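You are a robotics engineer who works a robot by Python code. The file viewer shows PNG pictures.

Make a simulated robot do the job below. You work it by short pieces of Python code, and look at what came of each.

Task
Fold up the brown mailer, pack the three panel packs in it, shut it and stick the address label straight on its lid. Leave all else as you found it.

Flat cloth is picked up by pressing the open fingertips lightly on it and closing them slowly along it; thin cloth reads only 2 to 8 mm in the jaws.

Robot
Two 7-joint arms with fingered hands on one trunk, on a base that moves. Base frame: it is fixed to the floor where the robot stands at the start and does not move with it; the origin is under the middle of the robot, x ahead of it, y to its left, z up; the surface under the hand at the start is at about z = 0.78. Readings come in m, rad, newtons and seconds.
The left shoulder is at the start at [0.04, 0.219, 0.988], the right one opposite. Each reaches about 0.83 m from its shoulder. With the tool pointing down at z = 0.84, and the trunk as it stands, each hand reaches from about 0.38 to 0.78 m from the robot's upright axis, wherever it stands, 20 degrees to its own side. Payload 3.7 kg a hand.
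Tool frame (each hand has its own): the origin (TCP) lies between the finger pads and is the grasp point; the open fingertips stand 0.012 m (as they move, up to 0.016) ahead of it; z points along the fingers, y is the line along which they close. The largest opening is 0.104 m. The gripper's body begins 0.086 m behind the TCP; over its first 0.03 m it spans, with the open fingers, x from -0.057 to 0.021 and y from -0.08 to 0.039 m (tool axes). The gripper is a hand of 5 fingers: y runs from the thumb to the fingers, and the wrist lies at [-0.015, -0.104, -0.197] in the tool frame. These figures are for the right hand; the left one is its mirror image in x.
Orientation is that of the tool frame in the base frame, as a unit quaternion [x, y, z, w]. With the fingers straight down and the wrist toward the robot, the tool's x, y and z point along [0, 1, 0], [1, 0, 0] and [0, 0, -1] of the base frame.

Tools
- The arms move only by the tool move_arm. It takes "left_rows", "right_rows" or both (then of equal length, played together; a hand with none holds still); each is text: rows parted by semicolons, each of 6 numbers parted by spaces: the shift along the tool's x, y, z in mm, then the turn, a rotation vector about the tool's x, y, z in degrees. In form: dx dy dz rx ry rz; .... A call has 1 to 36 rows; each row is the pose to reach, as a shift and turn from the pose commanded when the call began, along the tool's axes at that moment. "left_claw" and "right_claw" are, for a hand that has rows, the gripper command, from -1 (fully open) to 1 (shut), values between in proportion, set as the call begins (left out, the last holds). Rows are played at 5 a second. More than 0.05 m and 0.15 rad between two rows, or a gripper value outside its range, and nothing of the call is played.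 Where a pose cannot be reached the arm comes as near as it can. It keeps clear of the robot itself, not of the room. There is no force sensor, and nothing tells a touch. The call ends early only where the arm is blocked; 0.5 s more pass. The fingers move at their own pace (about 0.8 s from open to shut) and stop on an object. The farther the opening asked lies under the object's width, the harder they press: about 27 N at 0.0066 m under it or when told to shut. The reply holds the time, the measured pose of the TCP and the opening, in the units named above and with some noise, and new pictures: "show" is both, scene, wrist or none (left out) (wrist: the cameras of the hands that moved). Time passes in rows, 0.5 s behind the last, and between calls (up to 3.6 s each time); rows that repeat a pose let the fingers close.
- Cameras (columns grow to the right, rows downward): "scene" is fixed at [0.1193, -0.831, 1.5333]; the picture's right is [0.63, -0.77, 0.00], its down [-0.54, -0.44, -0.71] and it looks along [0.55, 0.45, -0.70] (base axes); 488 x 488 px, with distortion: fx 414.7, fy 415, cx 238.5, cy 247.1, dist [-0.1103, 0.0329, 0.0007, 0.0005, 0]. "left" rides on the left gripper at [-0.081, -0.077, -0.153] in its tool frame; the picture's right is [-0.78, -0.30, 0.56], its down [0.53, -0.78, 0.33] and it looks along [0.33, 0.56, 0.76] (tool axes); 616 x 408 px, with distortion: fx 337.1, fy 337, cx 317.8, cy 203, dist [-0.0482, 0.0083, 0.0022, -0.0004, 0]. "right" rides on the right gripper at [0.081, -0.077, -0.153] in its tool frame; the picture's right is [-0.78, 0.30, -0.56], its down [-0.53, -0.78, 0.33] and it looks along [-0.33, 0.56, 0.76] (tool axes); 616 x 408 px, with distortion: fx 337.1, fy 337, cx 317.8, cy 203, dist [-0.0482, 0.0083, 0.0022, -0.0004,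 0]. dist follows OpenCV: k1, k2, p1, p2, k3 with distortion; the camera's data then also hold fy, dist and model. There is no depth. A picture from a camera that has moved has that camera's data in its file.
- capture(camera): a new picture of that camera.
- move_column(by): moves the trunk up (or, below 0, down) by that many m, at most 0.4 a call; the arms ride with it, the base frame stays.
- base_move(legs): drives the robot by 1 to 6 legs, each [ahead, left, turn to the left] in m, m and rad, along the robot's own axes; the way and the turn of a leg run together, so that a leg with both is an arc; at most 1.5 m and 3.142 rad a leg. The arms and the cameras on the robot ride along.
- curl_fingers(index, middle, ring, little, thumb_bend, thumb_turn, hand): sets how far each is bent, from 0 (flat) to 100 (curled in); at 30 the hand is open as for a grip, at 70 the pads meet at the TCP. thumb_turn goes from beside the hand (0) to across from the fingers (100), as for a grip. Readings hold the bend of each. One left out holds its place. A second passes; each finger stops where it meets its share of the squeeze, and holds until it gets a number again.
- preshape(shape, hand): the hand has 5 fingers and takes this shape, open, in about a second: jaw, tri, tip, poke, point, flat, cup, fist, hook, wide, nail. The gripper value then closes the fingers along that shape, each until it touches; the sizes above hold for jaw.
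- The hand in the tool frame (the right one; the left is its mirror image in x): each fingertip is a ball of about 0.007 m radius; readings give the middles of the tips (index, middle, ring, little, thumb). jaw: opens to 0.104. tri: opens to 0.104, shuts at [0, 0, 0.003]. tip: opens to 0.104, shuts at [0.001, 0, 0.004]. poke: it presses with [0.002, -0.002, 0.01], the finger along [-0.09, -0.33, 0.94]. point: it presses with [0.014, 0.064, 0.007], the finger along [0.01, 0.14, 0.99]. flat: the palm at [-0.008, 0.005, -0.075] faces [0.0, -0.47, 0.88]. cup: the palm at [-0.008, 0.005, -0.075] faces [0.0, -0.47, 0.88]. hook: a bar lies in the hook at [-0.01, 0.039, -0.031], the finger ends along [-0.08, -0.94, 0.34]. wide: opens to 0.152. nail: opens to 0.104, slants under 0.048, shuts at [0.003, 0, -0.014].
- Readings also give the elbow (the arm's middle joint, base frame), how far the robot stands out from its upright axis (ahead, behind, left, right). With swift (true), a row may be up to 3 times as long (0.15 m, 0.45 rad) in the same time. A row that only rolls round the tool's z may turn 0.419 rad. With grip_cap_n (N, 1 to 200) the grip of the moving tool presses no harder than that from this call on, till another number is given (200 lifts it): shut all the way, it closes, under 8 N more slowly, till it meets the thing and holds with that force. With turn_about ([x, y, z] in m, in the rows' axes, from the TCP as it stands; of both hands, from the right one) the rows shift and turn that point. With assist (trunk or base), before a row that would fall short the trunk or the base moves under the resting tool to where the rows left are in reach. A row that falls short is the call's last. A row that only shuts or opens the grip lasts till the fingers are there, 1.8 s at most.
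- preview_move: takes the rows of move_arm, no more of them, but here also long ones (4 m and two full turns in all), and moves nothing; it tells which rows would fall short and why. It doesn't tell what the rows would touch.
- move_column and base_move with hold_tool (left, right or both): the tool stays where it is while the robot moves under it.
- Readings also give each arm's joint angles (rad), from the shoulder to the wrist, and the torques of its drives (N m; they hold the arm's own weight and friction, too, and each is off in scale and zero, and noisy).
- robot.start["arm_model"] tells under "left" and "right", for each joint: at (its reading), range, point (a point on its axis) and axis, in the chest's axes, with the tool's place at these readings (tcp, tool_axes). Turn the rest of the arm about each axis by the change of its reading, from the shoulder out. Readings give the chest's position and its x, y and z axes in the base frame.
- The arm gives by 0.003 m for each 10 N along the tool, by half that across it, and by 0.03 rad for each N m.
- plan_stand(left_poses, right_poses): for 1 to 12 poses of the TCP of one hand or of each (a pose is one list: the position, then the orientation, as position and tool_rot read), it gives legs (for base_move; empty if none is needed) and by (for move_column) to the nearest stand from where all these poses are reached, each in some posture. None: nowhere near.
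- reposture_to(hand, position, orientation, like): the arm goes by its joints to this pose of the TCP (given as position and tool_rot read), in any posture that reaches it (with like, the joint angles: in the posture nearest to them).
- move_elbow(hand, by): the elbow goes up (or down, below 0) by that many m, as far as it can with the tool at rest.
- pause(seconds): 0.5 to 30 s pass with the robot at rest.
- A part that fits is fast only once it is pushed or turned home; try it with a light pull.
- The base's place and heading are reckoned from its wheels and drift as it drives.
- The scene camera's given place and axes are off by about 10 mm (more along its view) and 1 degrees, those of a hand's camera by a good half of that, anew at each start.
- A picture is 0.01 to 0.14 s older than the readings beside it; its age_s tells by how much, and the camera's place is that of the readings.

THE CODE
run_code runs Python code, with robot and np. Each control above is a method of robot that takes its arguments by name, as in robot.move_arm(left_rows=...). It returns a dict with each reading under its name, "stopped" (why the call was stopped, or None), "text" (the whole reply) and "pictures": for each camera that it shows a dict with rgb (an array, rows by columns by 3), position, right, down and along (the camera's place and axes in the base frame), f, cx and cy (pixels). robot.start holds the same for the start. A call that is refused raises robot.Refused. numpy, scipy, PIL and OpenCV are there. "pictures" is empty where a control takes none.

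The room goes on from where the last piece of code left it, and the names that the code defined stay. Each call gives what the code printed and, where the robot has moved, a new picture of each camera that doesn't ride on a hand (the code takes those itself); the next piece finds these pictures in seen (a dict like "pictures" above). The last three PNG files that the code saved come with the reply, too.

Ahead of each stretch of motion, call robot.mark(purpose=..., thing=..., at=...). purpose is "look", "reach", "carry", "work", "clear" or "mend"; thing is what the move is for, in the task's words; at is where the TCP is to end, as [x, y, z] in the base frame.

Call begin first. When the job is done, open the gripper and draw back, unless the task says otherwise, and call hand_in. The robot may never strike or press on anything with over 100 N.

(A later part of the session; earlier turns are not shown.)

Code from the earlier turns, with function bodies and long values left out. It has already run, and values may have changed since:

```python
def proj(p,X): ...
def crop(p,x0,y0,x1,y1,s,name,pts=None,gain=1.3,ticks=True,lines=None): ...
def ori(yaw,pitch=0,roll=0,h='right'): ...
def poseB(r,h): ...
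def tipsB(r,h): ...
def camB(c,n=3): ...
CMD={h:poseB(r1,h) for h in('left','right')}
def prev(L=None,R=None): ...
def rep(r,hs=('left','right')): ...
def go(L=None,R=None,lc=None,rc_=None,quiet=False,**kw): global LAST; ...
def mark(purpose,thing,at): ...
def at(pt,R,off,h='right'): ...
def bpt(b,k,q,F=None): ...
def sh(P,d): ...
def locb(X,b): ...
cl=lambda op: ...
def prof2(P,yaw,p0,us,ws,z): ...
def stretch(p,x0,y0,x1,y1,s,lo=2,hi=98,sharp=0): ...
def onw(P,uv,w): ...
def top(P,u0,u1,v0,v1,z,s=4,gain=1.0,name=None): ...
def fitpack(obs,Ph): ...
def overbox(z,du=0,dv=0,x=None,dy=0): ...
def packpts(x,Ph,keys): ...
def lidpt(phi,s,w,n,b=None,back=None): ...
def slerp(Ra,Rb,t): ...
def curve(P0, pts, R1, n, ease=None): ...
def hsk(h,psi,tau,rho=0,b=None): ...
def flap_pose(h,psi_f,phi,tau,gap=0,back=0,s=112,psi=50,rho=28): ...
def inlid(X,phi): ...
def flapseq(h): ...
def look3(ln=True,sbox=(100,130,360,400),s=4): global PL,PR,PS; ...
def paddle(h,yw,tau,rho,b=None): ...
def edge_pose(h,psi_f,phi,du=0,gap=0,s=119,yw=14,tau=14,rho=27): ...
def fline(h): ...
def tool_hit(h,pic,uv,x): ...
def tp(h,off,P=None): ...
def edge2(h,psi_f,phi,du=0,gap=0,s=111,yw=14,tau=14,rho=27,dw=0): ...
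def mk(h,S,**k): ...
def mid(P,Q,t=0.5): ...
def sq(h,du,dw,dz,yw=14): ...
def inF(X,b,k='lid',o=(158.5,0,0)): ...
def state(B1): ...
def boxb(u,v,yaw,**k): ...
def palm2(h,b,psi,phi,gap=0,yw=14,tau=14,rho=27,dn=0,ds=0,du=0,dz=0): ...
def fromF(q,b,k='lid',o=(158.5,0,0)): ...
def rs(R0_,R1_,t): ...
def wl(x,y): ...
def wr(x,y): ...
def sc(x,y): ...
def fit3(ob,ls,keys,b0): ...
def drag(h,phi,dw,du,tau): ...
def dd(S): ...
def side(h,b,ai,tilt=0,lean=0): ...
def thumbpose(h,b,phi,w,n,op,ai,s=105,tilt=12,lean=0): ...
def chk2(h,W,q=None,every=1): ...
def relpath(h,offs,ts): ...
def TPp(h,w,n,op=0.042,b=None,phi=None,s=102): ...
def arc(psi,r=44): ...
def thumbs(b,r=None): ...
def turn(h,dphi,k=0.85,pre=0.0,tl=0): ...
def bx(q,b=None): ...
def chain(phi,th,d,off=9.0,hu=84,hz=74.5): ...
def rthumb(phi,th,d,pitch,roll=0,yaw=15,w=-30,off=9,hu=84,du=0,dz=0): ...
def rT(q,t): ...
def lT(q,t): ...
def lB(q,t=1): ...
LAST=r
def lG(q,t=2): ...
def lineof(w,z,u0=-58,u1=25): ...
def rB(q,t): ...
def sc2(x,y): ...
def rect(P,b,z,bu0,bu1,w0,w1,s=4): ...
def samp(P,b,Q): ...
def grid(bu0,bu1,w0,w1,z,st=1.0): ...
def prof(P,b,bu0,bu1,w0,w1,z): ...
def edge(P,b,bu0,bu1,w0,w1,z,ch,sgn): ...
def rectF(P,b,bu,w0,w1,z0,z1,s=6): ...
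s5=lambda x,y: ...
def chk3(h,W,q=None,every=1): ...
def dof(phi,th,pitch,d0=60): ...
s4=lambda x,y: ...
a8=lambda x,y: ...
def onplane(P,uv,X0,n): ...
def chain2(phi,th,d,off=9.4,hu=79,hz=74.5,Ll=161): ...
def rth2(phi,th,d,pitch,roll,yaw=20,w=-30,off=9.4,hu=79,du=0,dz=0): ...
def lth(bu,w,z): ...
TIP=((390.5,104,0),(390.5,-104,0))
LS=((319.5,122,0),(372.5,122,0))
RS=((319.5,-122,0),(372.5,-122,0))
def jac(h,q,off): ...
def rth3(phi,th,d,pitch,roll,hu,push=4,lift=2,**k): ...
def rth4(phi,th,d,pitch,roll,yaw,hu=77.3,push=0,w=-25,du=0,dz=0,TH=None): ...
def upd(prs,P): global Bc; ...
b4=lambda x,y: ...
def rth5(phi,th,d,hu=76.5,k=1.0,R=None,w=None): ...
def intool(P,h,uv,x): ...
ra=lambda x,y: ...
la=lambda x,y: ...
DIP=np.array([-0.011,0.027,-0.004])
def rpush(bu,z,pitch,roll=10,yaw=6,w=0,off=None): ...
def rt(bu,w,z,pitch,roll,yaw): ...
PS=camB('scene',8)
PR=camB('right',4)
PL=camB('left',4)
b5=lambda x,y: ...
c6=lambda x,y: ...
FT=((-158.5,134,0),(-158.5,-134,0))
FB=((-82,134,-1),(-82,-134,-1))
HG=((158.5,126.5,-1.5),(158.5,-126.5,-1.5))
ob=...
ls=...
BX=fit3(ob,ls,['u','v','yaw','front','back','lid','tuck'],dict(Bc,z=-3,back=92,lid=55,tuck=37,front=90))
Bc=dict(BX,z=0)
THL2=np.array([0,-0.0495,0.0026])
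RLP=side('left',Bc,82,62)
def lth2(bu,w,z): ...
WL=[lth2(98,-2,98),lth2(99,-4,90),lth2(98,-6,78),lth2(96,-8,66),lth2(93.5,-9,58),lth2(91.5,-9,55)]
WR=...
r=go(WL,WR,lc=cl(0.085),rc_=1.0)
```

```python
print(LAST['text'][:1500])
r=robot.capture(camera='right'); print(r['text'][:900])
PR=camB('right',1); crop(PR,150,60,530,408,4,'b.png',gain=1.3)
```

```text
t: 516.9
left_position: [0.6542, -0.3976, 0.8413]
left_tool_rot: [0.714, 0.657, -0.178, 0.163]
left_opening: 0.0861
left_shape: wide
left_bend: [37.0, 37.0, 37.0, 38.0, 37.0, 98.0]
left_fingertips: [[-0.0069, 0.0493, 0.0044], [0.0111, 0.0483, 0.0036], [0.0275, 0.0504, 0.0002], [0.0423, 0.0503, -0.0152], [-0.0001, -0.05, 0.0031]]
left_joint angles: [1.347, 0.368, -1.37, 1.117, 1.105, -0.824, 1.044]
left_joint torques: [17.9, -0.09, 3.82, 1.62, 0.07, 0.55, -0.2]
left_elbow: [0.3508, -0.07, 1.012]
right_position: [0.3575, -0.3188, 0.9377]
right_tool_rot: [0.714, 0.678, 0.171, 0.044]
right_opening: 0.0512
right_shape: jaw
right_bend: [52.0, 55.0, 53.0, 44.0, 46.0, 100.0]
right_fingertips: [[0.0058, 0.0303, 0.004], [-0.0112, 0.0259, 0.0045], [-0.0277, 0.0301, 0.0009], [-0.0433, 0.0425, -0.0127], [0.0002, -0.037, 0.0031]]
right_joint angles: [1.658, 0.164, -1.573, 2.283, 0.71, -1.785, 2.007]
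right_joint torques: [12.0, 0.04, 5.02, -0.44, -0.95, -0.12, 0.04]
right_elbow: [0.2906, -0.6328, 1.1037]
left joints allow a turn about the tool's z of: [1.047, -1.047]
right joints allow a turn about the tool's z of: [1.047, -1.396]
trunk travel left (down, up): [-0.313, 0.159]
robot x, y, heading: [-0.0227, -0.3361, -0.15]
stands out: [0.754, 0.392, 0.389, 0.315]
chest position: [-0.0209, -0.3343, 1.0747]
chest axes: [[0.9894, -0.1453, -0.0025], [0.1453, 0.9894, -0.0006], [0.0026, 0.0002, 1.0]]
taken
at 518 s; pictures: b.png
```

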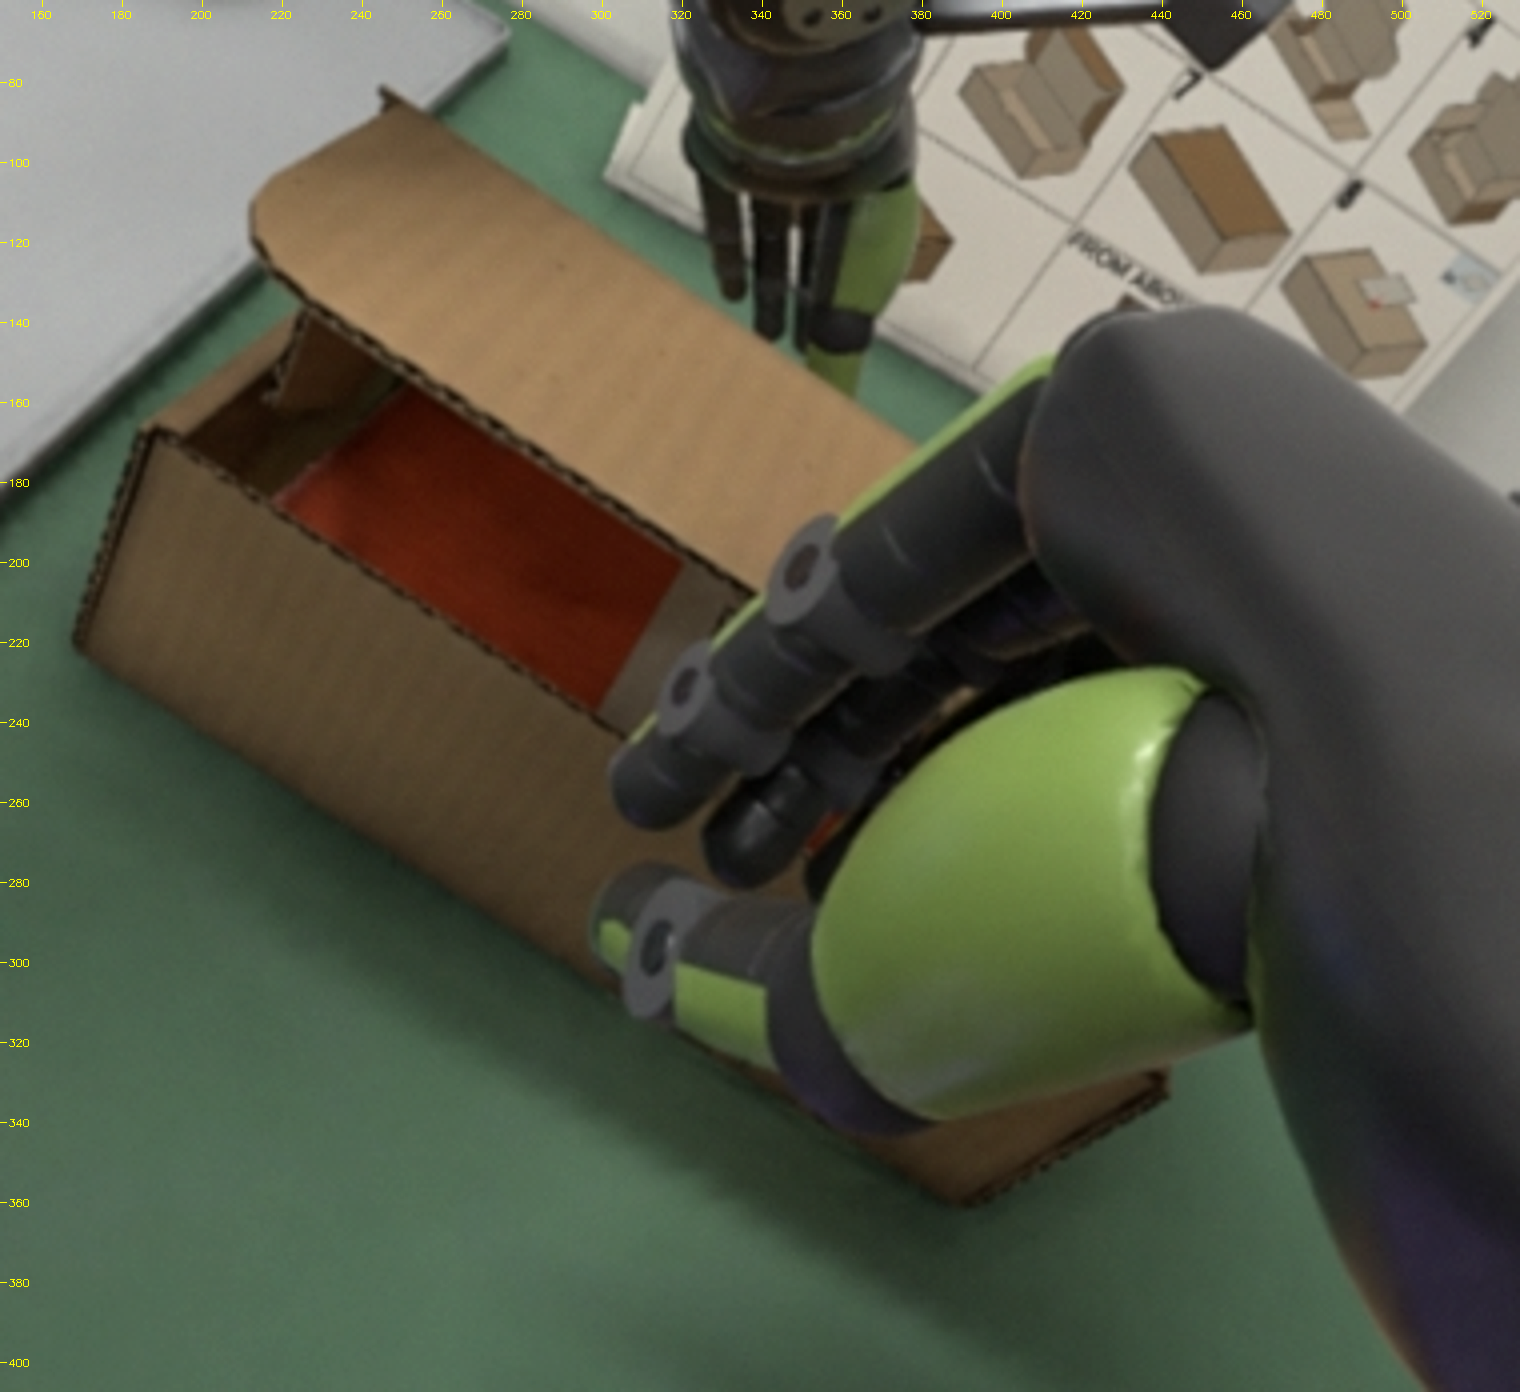

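```python
r=robot.preview_move(right_rows='0 0 0 0 0 0'); print(r['text'][:900]); print([k for k in r.keys()])
PR=camB('right',4); PS=camB('scene',8); PL=camB('left',2)
crop(PR,250,130,470,350,7,'b.png',gain=1.5)
crop(PS,90,220,270,380,8,'a.png',gain=1.4)
print(CMD)
```

```text
every row is in reach
right fingertips at the last pose, as now bent (base frame): [[0.362, -0.311, 0.936], [0.361, -0.328, 0.933], [0.361, -0.345, 0.934], [0.393, -0.366, 0.955], [0.345, -0.316, 0.931]]
['stopped', 'text', 'every row is in reach', 'right fingertips at the last pose, as now bent (base frame)', 'pictures']
{'left': (array([0.204, 0.119, 0.057]), array([[-0.048,  0.999,  0.026],
       [ 0.882,  0.055, -0.469],
       [-0.469,  0.   , -0.883]])), 'right': (array([-0.102,  0.158,  0.154]), array([[-0.109,  0.955,  0.276],
       [ 0.977,  0.052,  0.206],
       [ 0.182,  0.292, -0.939]]))}
at 518 s; pictures: scene, b.png, a.png
```

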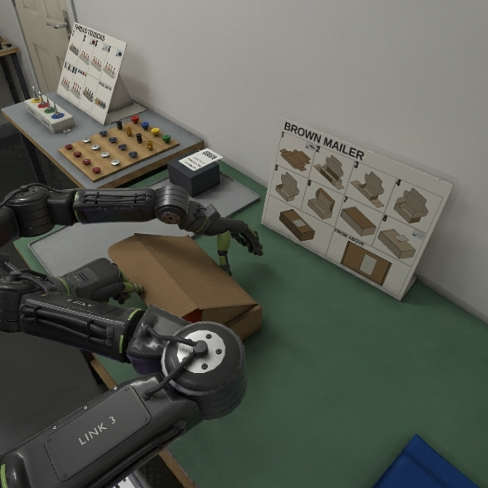

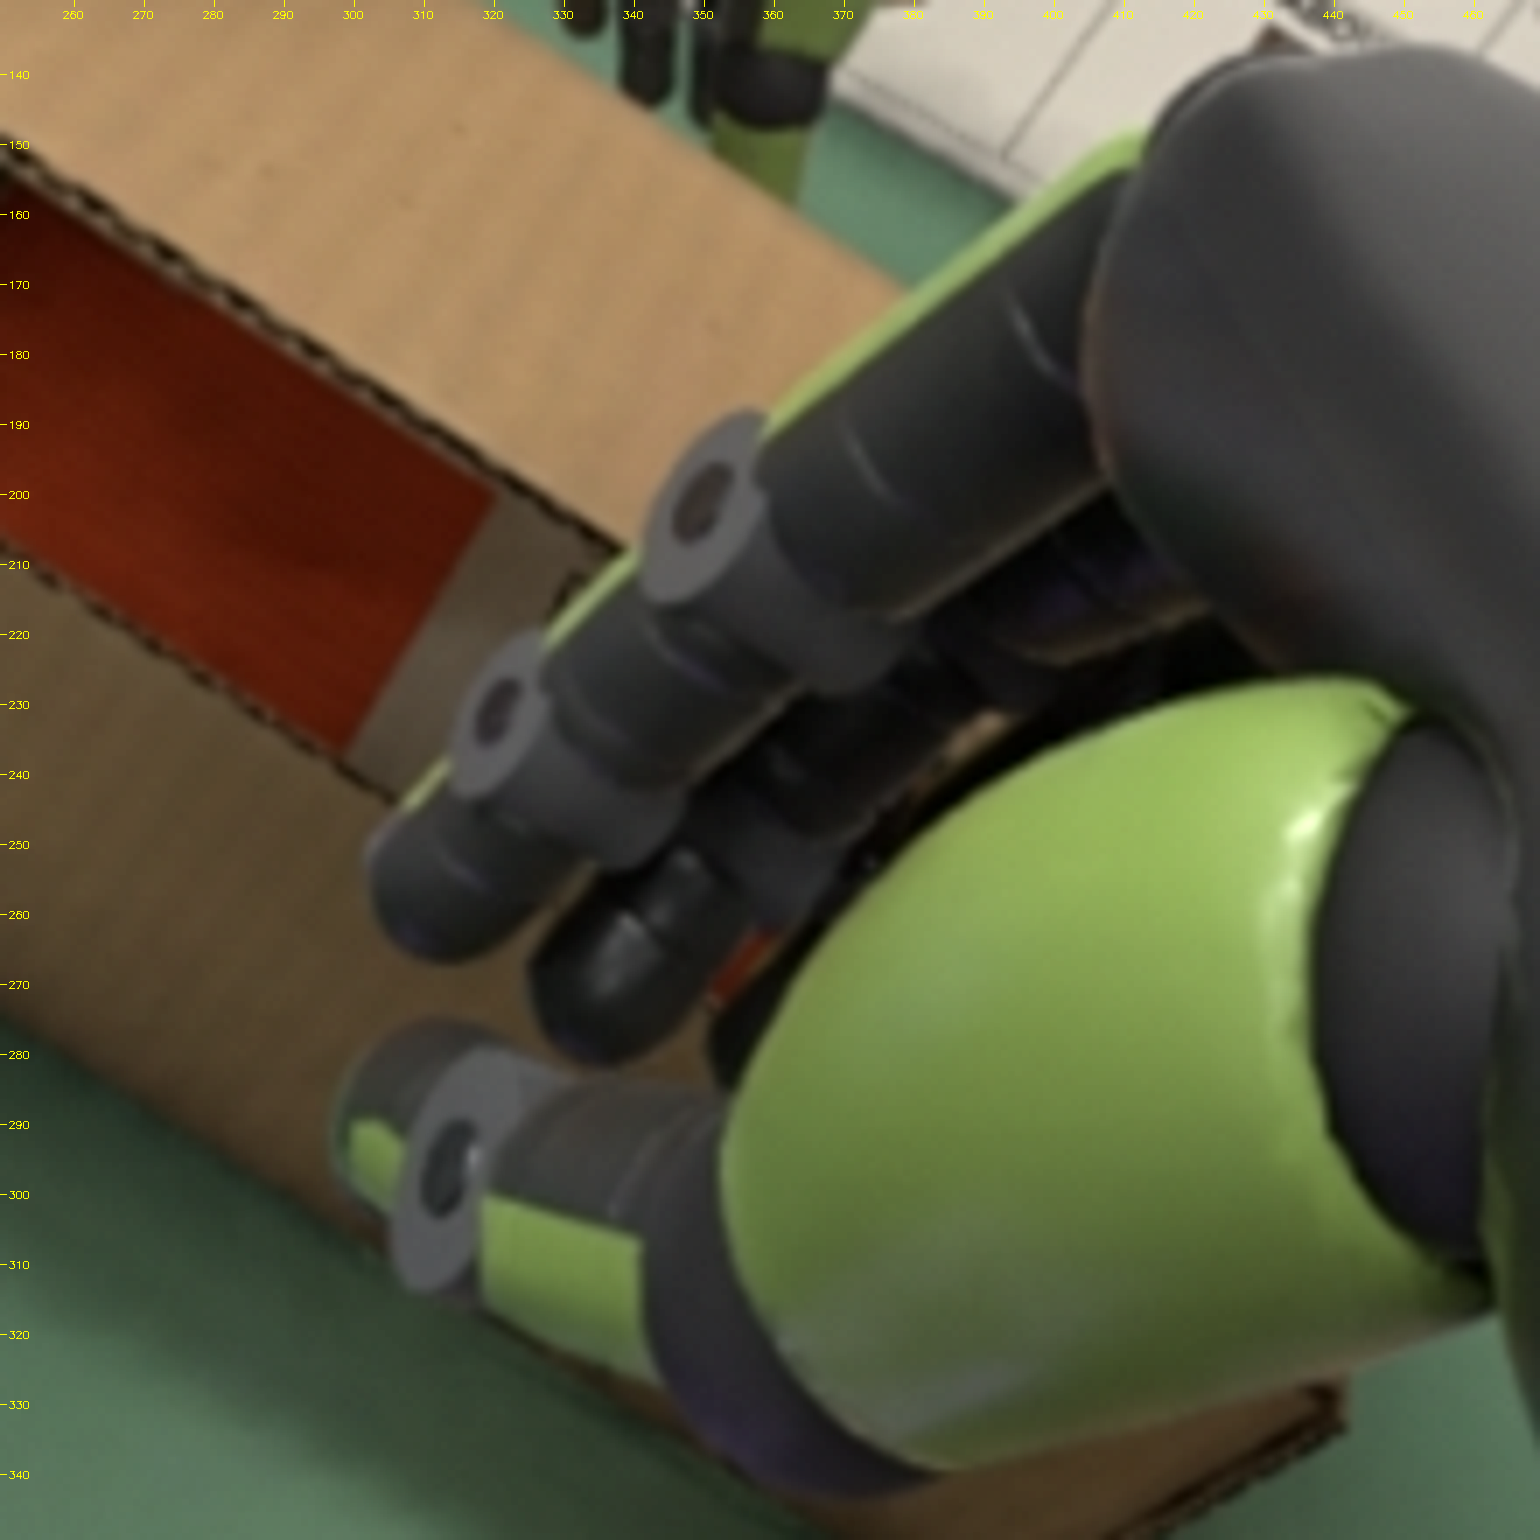

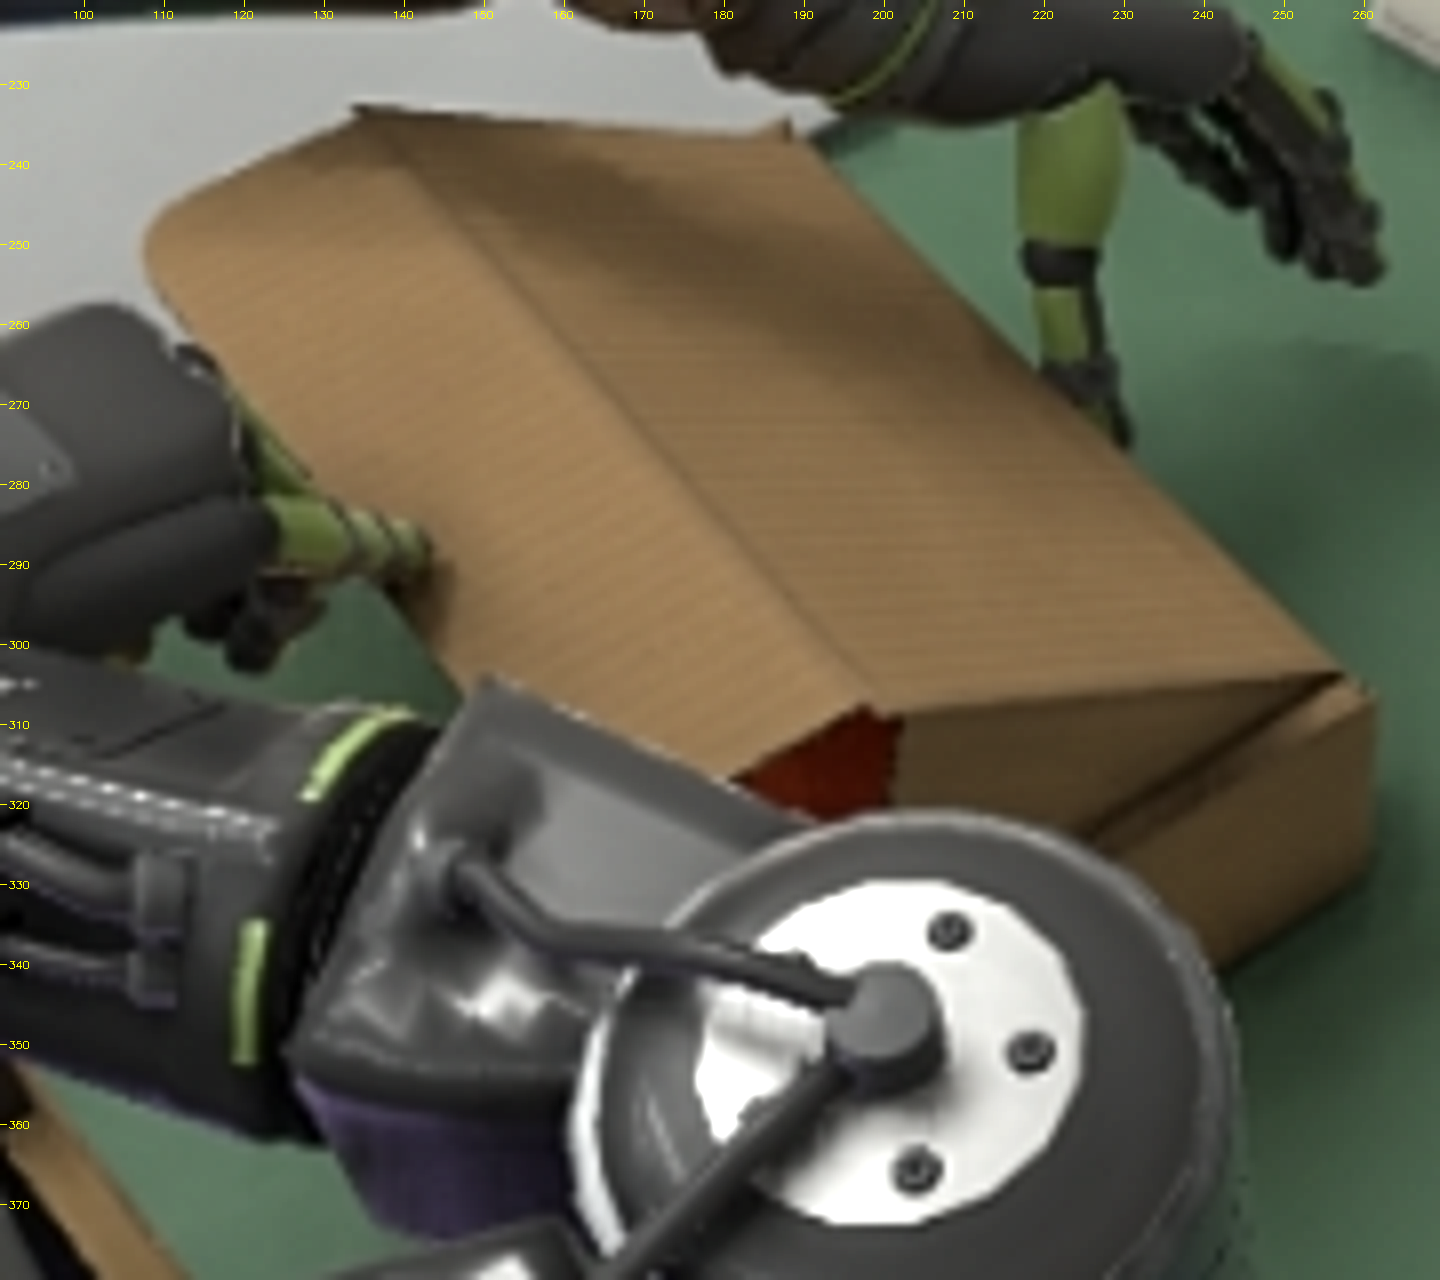

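```python
mark('mend','mailer lid (free the little finger from the tuck)',CMD['right'][0]*1000)
r=robot.curl_fingers(little=88,hand='right'); LAST=r
p,R=poseB(LAST,'right'); print(((tipsB(LAST,'right')-p)@R*1000).round(1).tolist(),LAST['right_bend'],LAST['right_opening'],LAST['right_shape'])
print([locb(t,Bc).round(1) for t in tipsB(r,'right')])
PR=camB('right',4); PS=camB('scene',8); PL=camB('left',2)
crop(PR,150,60,530,408,4,'b.png',gain=1.3)
crop(PS,90,220,270,380,8,'a.png',gain=1.4)
c7=lambda x,y:(250+x/7,130+y/7)
print('idx PIP',intool(PR,'right',c7(705,503),15),'DIP',intool(PR,'right',c7(498,712),14),'tip',intool(PR,'right',c7(445,888),6))
```

```text
[[6.5, 3.1, 4.5], [-11.0, 3.4, 4.0], [-27.4, 3.4, 0.4], [-39.7, 4.3, -11.8], [0.6, -9.6, 3.1]] [71.0, 71.0, 71.0, 71.0, 69.0, 100.0] 0.0 fingers
[array([-164.2,   18.5,  151.3]), array([-160.7,    1.6,  148.7]), array([-158.4,  -15. ,  149. ]), array([-158.3,  -29.6,  158.5]), array([-175.5,   10.8,  147.8])]
idx PIP [ 15.   21.5 -34.3] DIP [ 14.  11. -12.] tip [6.  3.4 2.5]
at 520 s; pictures: scene, b.png, a.png
```

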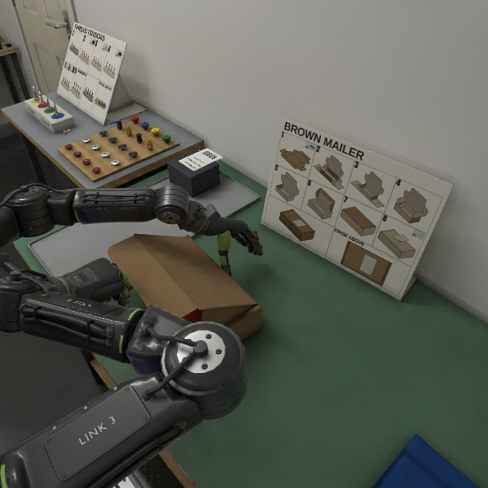

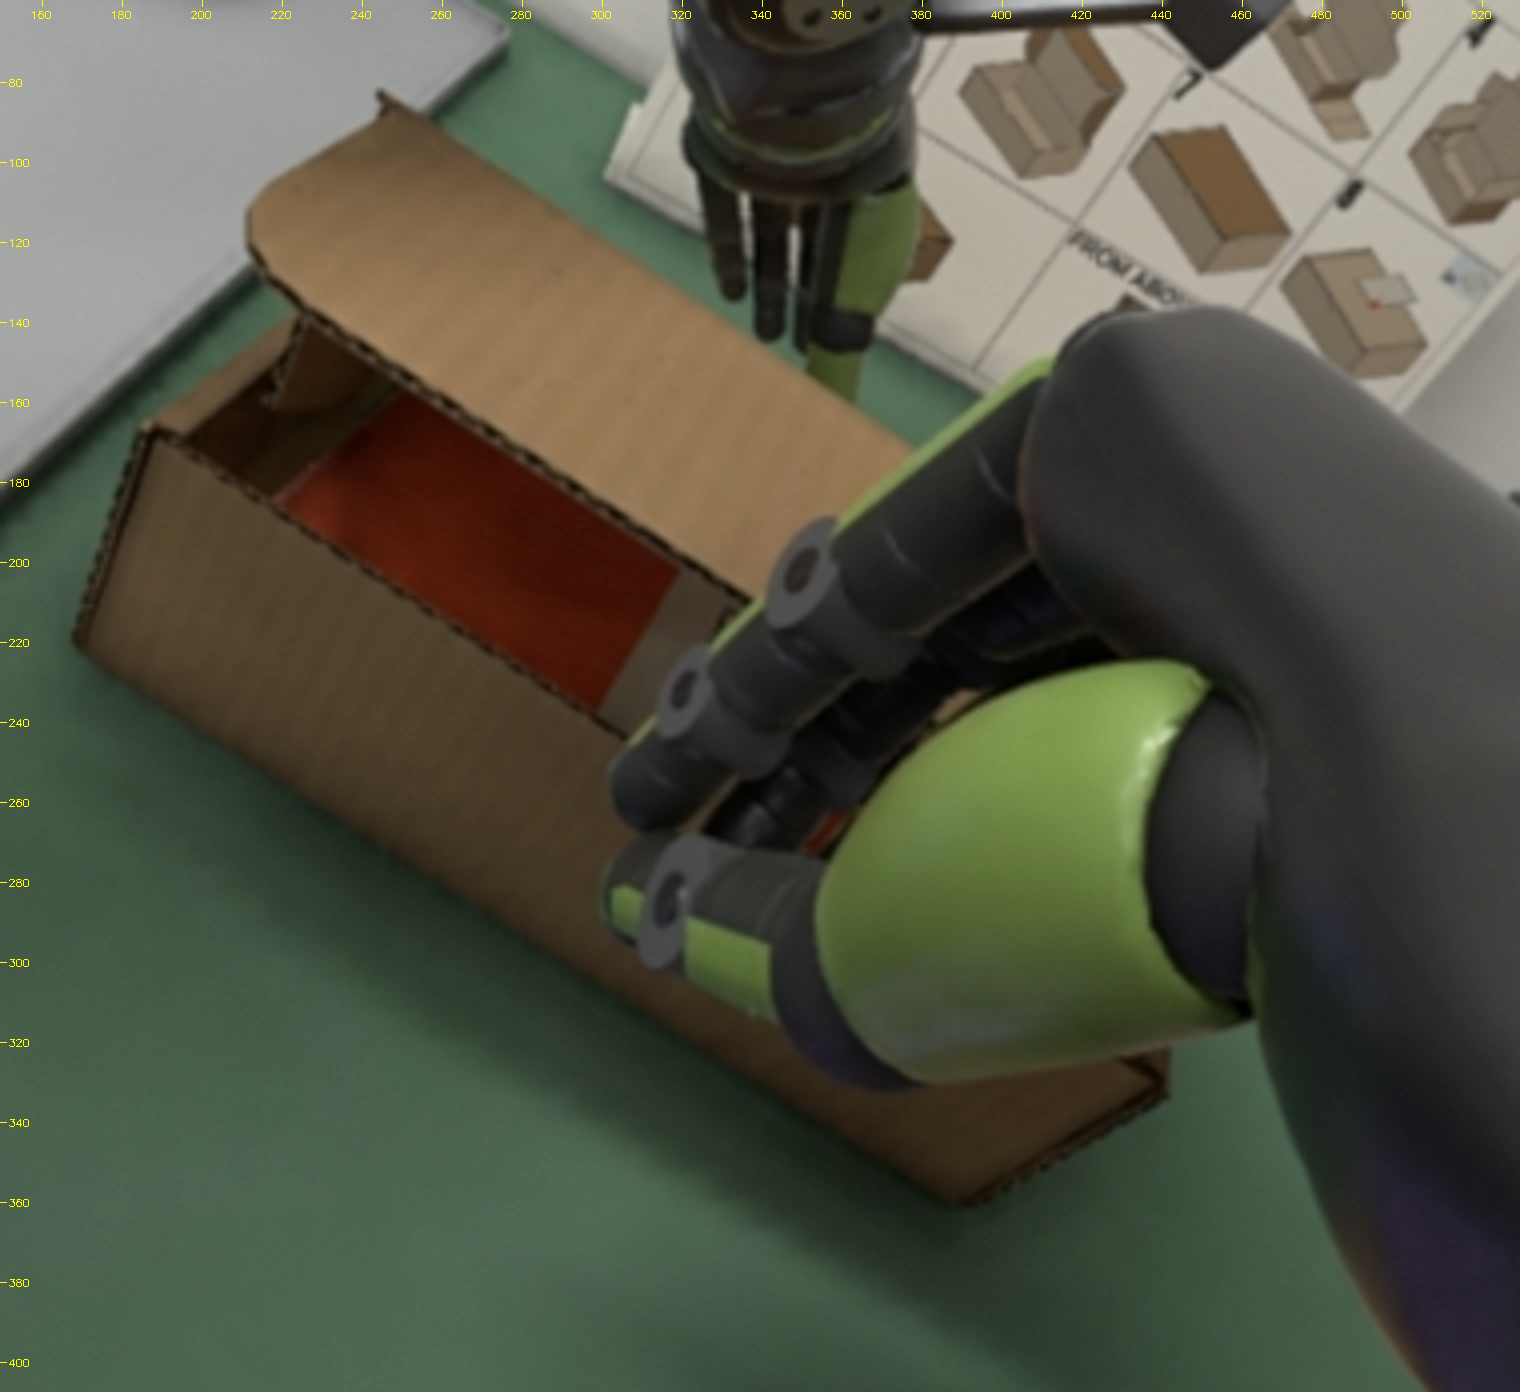

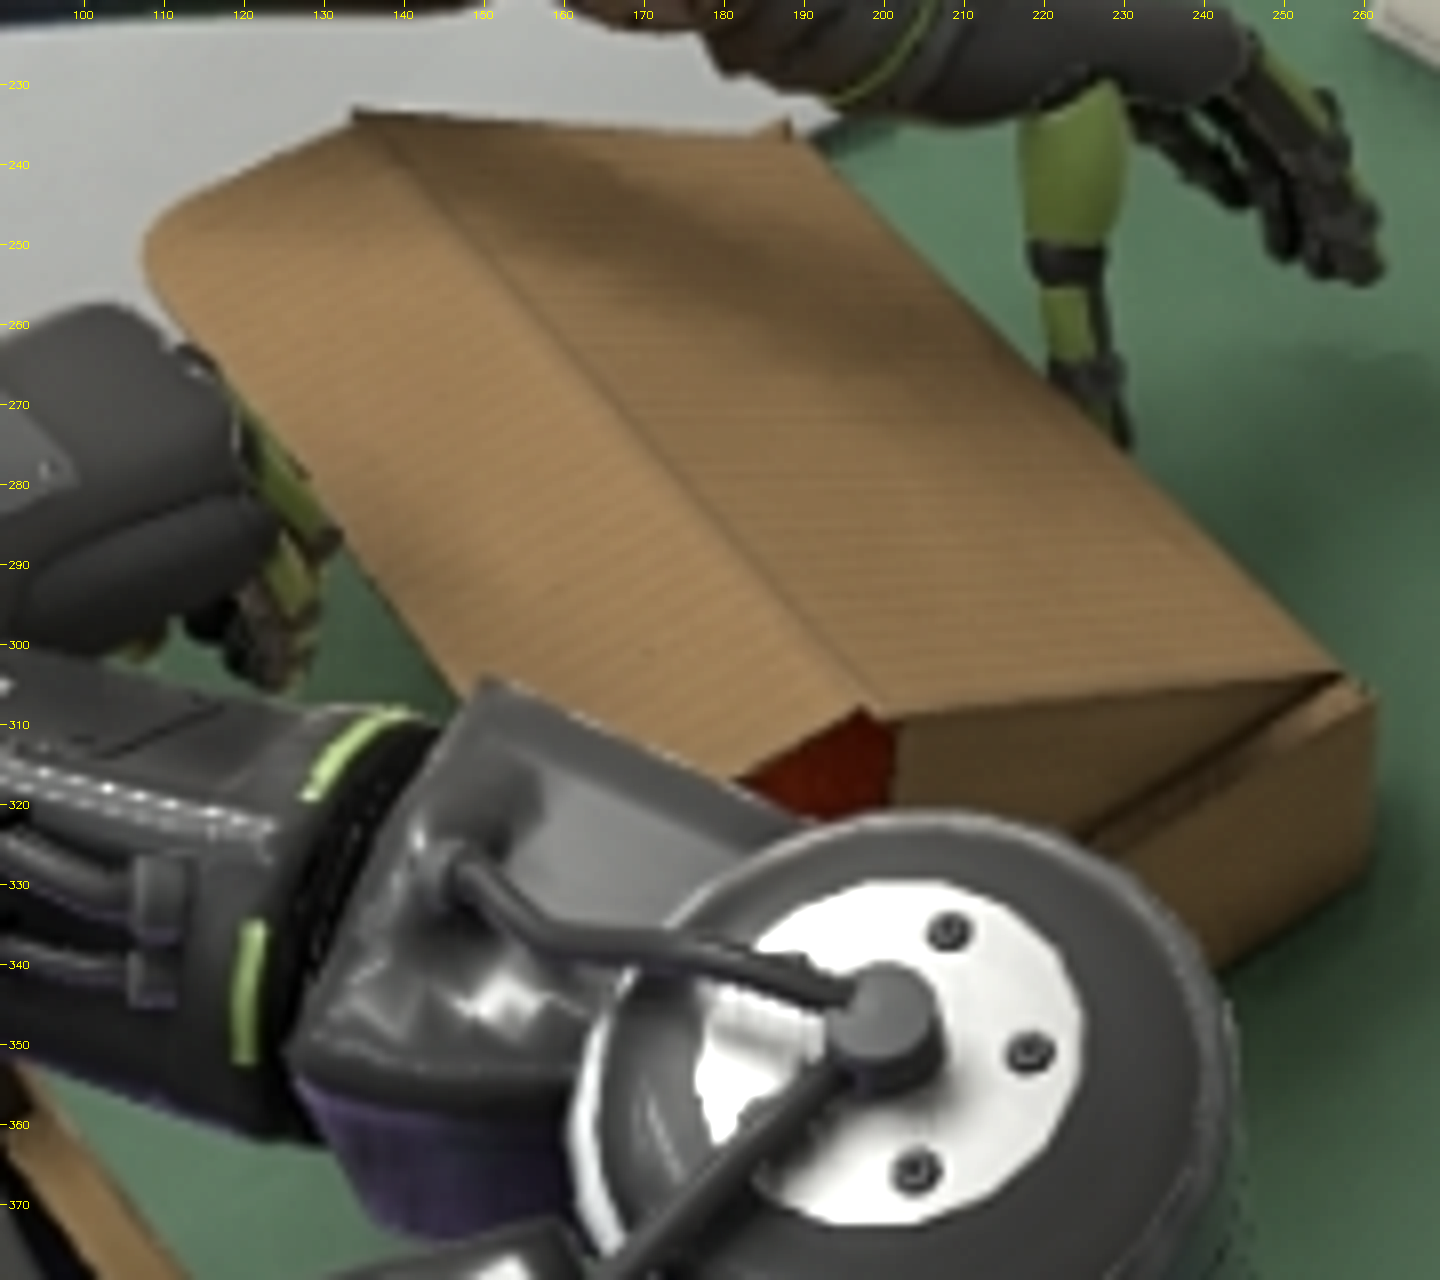

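```python
crop(PS,100,255,150,315,20,'a.png',gain=2.2)
p,R=poseB(LAST,'right')
for nm,q in {'idxPIP':(6,21.5,-34.3),'idxDIP':(6,11,-12),'midPIP?':(-11,27,-32),'midtip':(-11,3.4,4),'ringPIP?':(-28,22,-34),'ringtip':(-27.4,3.4,0.4),'little tip':(-39.7,4.3,-11.8),'MCP?':(-11,30,-75)}.items():
    print(nm,proj(PS,p+R@np.array(q)/1000).round(1))
b4=lambda x,y:np.array([150+x/4,60+y/4])
ob=[(PS,'lid',(319.5,-122,-1.5),a8(863,706)),(PS,'lid',(319.5,126.5,-1.5),a8(355,106)),(PR,'lid',(319.5,126.5,-1.5),b4(381,91)),(PR,'front',(-158.5,134,0),b4(157,432)),
    (PS,'base',(81.5,-140,79.5),a8(1379,698)),(PS,'base',(81.5,-140,-0.5),a8(1370,880)),(PS,'base',(81.8,140,78.5),a8(789,119)),(PR,'base',(-81.8,140,0),b4(74,640)),(PR,'base',(-81.8,140,78.5),b4(140,429)),(PR,'base',(-81.8,-140,0),b4(968,1206))]
ls=[(PS,'tuck',*TIP,a8(190,335)),(PS,'tuck',*TIP,a8(455,690)),(PS,'tuck',*RS,a8(745,772)),(PS,'tuck',*LS,a8(250,165)),
    (PR,'tuck',*TIP,b4(310,325)),(PR,'tuck',*TIP,b4(745,598)),(PR,'tuck',*LS,b4(320,148)),(PR,'front',*FT,b4(600,720)),(PS,'lid',*HG,a8(1000,352))]
BX=fit3(ob,ls,['u','v','yaw','front','back','lid','tuck'],dict(Bc,z=-3))
print('phi',180-BX['back']-BX['lid'])
Bn=dict(BX,z=0)
print('tip',locb(bpt(BX,'tuck',(390.5,0,0))[0],Bn),'crease',locb(bpt(BX,'lid',(319.5,0,0))[0],Bn),'hinge',locb(bpt(BX,'lid',(158.5,0,0))[0],Bn),'wall',locb(bpt(BX,'front',(-158.5,0,0))[0],Bn),'Lthumb',locb(tipsB(LAST,'left')[4],Bn))
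```

```text
idxPIP [[109.5 276.8]]
idxDIP [[109.5 285.4]]
midPIP? [[118.1 280.8]]
midtip [[115.1 297. ]]
ringPIP? [[121.7 288.1]]
ringtip [[120.1 301.8]]
little tip [[122.6 303.4]]
MCP? [[111.3 270.2]]
{'u': 64.5, 'v': 132.1, 'yaw': -5.2, 'front': 89.8, 'back': 90.8, 'lid': 56.7, 'tuck': 32.7} res [-0.5, -1.6, -1.0, -0.1, 0.2, 0.0, 2.3, 1.8, -0.6, -0.8, -0.8, -0.4, -0.6, -0.6, -0.3, 0.0, 0.3, -1.1, -1.0, 0.0, -0.6, -0.4, -1.0, 0.1, 2.3, -1.0, 1.6, -0.2, 1.9]
phi 32.516639047928486
tip [-127.295   -0.     161.35 ] crease [-56.295  -0.    161.538] hinge [79.466 -0.    74.993] wall [-80.78   -0.     74.999] Lthumb [89.007 -9.397 54.259]
at 520 s; pictures: a.png
```

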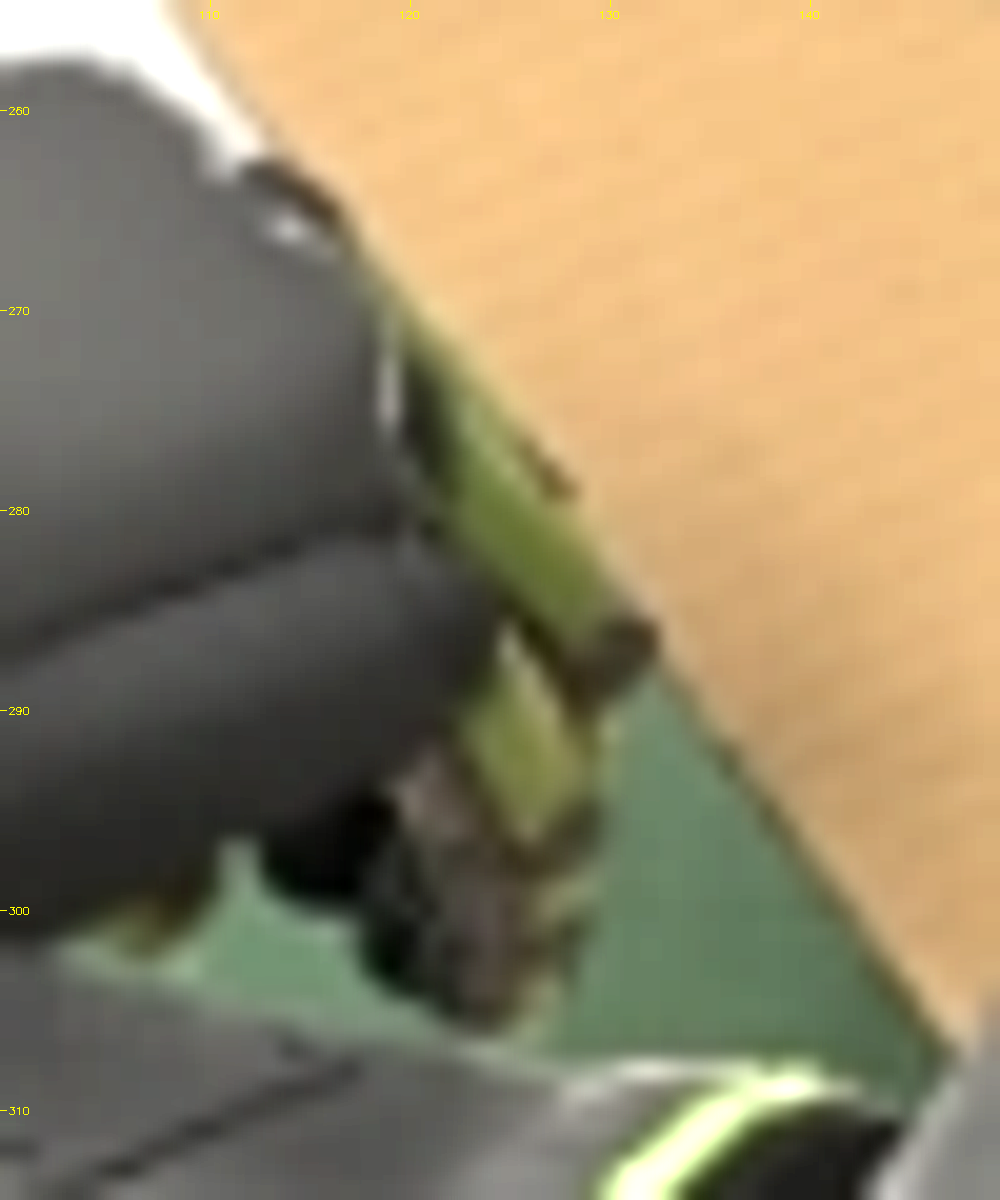

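```python
Bc=Bn
E=np.array([-0.014,0.0305,-0.0075])
def redge(phi,th,pitch,roll,yaw,du=0,dz=0,w=0):
    T=chain2(phi,th,71,0,79.5,75)[2]
    return at(bx((T[0]+du,w,T[1]+dz)),ori(Bc['yaw']+yaw,pitch,roll,'right'),E,'right')
print(locb(tp('right',E,CMD['right']),Bc))
ks=[(32.5,33,18,11,8,-3),(32.7,38,19,10,8,0),(33.3,47,20,10,7,1),(34,57,22,9,7,2),(34.8,67,23,8,6,3),(35.6,77,24,8,6,3.5),(36.4,86,24,7,5,4),(37.2,94,24,7,5,4.5),(37.8,100,23,7,5,5)]
WR=[redge(*k) for k in ks]
for P in WR: print(locb(tp('right',E,P),Bc).round(1))
chk2('right',WR,every=2)
prev(None,WR)
```

```text
[-137.97    -0.185  167.761]
[-130.3   -0.   160.9]
[-126.7   -0.   155.4]
[-123.    -0.   146.6]
[-117.3   -0.   137.3]
[-109.8   -0.   129.1]
[-101.2    0.   121.8]
[-92.1   0.  116.5]
[-83.1  -0.  112.9]
[-75.8  -0.  110.9]
  [-90. 157. 141.] [ 1.64  0.17 -1.63  2.26  0.64 -1.77  2.01] e 0.0002 m 0.23 elb [-121. -163.  313.]
  [-79. 157. 121.] [ 1.62  0.14 -1.72  2.24  0.53 -1.79  2.04] e 0.0000 m 0.22 elb [-120. -156.  303.]
  [-62. 156. 104.] [ 1.6   0.13 -1.79  2.19  0.46 -1.77  2.05] e 0.0000 m 0.24 elb [-120. -153.  296.]
  [-44. 154.  95.] [ 1.59  0.13 -1.81  2.12  0.45 -1.74  2.04] e 0.0000 m 0.27 elb [-120. -153.  293.]
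  [-37. 154.  94.] [ 1.59  0.15 -1.8   2.1   0.47 -1.7   2.02] e 0.0000 m 0.31 elb [-120. -157.  293.]
 max step 0.06
every row is in reach
right fingertips at the last pose, as now bent (base frame): [[0.426, -0.325, 0.875], [0.424, -0.342, 0.873], [0.422, -0.358, 0.876], [0.417, -0.372, 0.884], [0.413, -0.329, 0.87]]
at 520 s; pictures: scene
```

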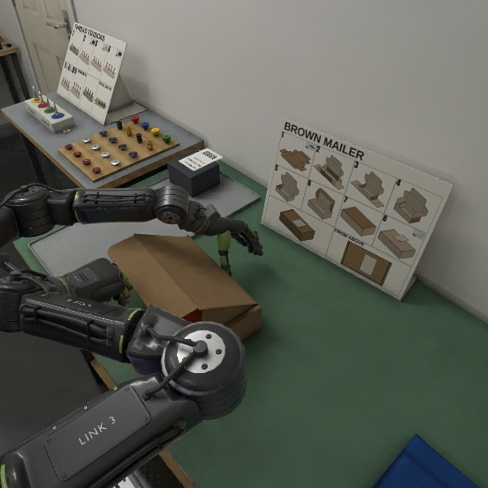

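```python
ks=[(32.5,33,18,11,8,-2.5),(34,38,19,10,8,1),(35,47,20,10,7,2),(35.6,57,22,9,7,2.5),(36,67,23,8,6,3),(36.5,77,24,8,6,3.5),(37,86,24,7,5,4),(37.5,94,24,7,5,4.5),(38,100,23,7,5,5)]
WR=[redge(*k) for k in ks]
mark('work','mailer lid (fold its tuck flap)',WR[-1][0]*1000)
r=go(None,WR); rep(r,['left'])
BX=dict(Bc,z=-3.0,lid=180-Bc['back']-38,tuck=100)
look3(True,(90,180,300,380),4)
for h in('left','right'):
    p,R=poseB(LAST,h); print(h,((tipsB(LAST,h)-p)@R*1000).round(1).tolist(),LAST[h+'_bend'])
```

```text
right p [-37.8 153.2  92.5] err [-1.1 -0.5 -1.7] [-0.3 -0.4 -0.1] open 0.0 q [ 1.59  0.13 -1.8   2.1   0.46 -1.72  2.01] elb [-122. -157.  292.]
   tips [[-33.4, 160.2, 90.4], [-36.1, 143.2, 88.3], [-34.0, 126.4, 90.8], [-61.0, 116.6, 112.7], [-45.4, 154.2, 86.0]] tq [13.4  0.6  5.2 -1.  -1.2 -0.5  0.1]
left p [205.6 118.9  57.3] err [ 1.3 -0.1  0.1] [-0.   0.2  0.1] open 0.0845 q [ 1.35  0.37 -1.38  1.11  1.11 -0.81  1.04] elb [-139.  400.  229.]
   tips [[255.2, 113.6, 56.5], [253.3, 129.7, 48.8], [254.5, 145.9, 44.1], [253.2, 166.2, 50.7], [155.5, 115.3, 55.6]] tq [17.6  0.7  3.8  3.2  0.2  0.5 -0.2]
left [[-6.9, 49.3, 4.4], [11.1, 48.3, 3.6], [27.5, 50.4, 0.2], [42.3, 50.3, -15.2], [0.2, -50.2, 2.0]] [37.0, 37.0, 37.0, 38.0, 38.0, 99.0]
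right [[6.5, 3.1, 4.5], [-10.5, -0.1, 3.4], [-27.0, 2.8, -0.0], [-33.2, -13.2, -31.8], [0.6, -9.6, 3.1]] [71.0, 72.0, 71.0, 82.0, 69.0, 100.0]
at 522 s; pictures: scene, l.png, s.png
```

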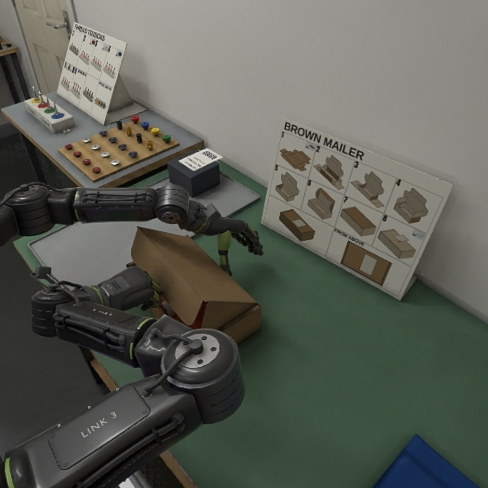

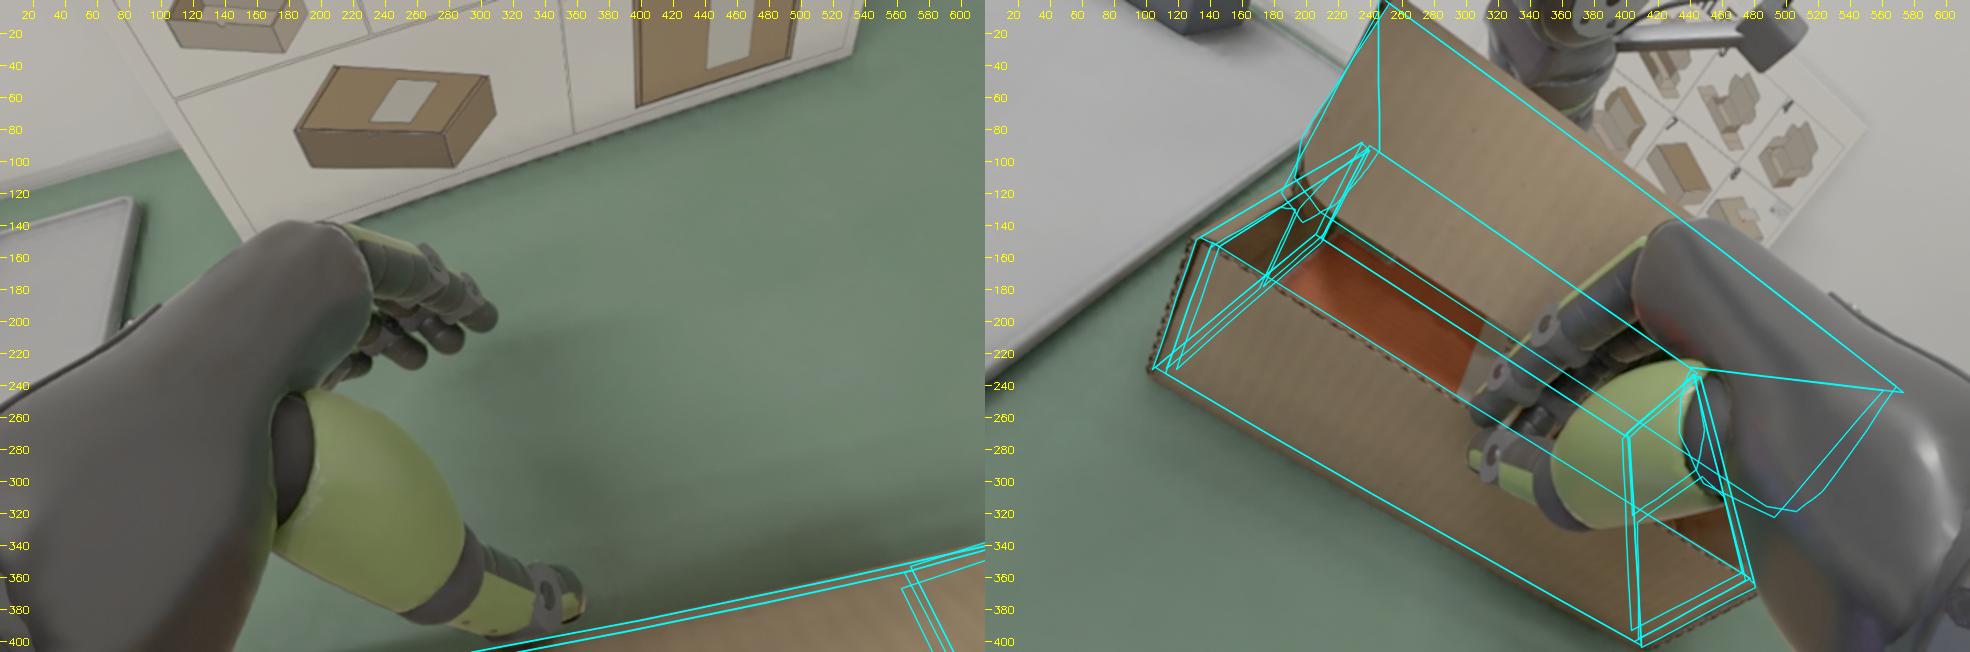

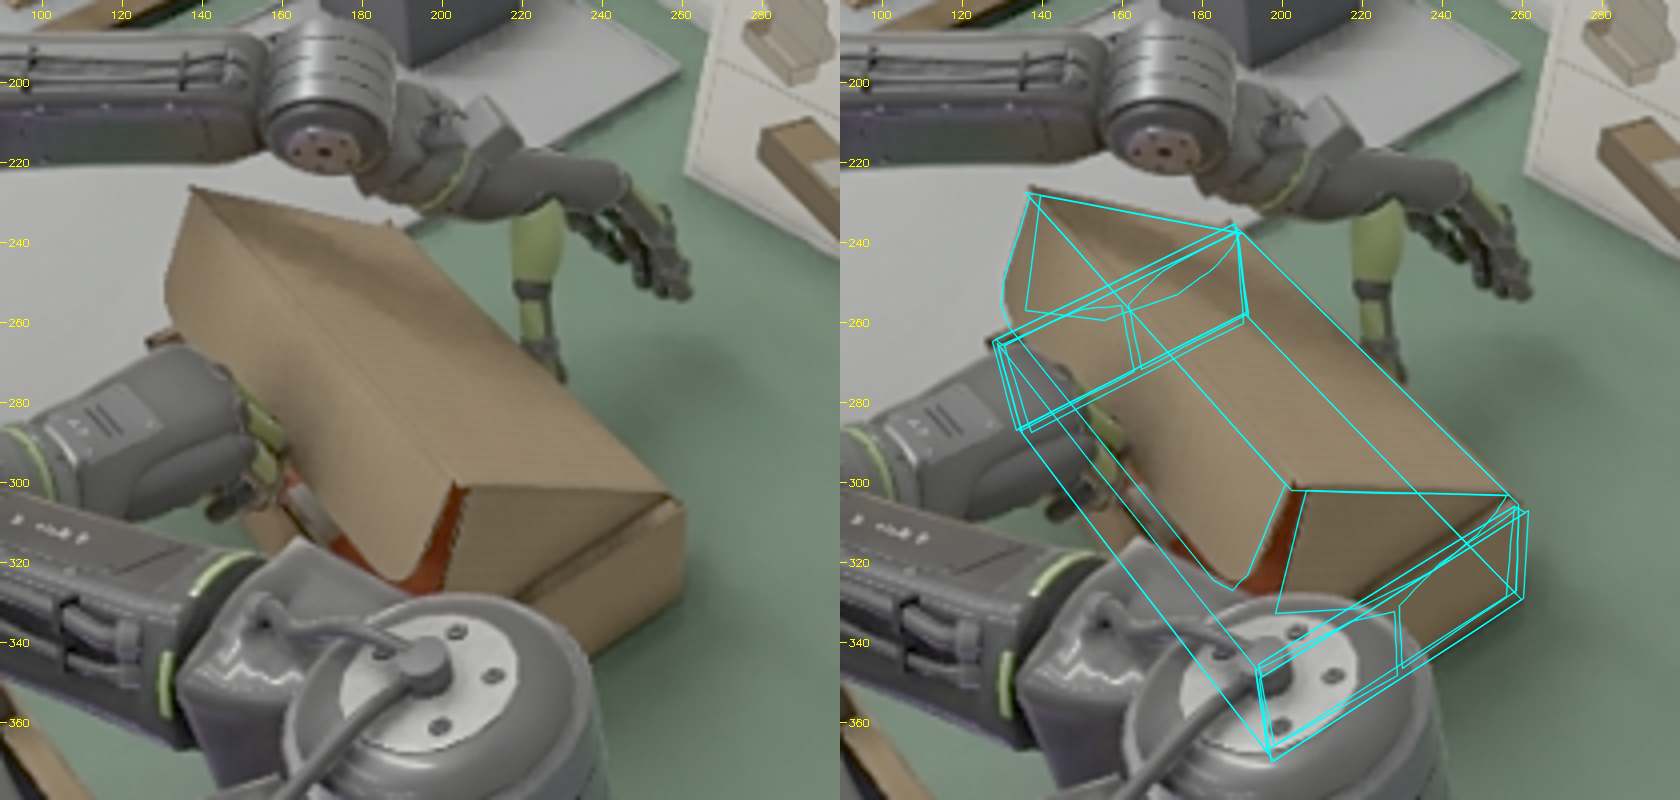

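```python
PR=camB('right',4); PS=camB('scene',8)
crop(PR,90,0,500,408,3.5,'b.png',gain=1.4)
crop(PS,90,220,270,380,8,'a.png',gain=1.4)
```

```text
at 522 s; pictures: b.png, a.png
```

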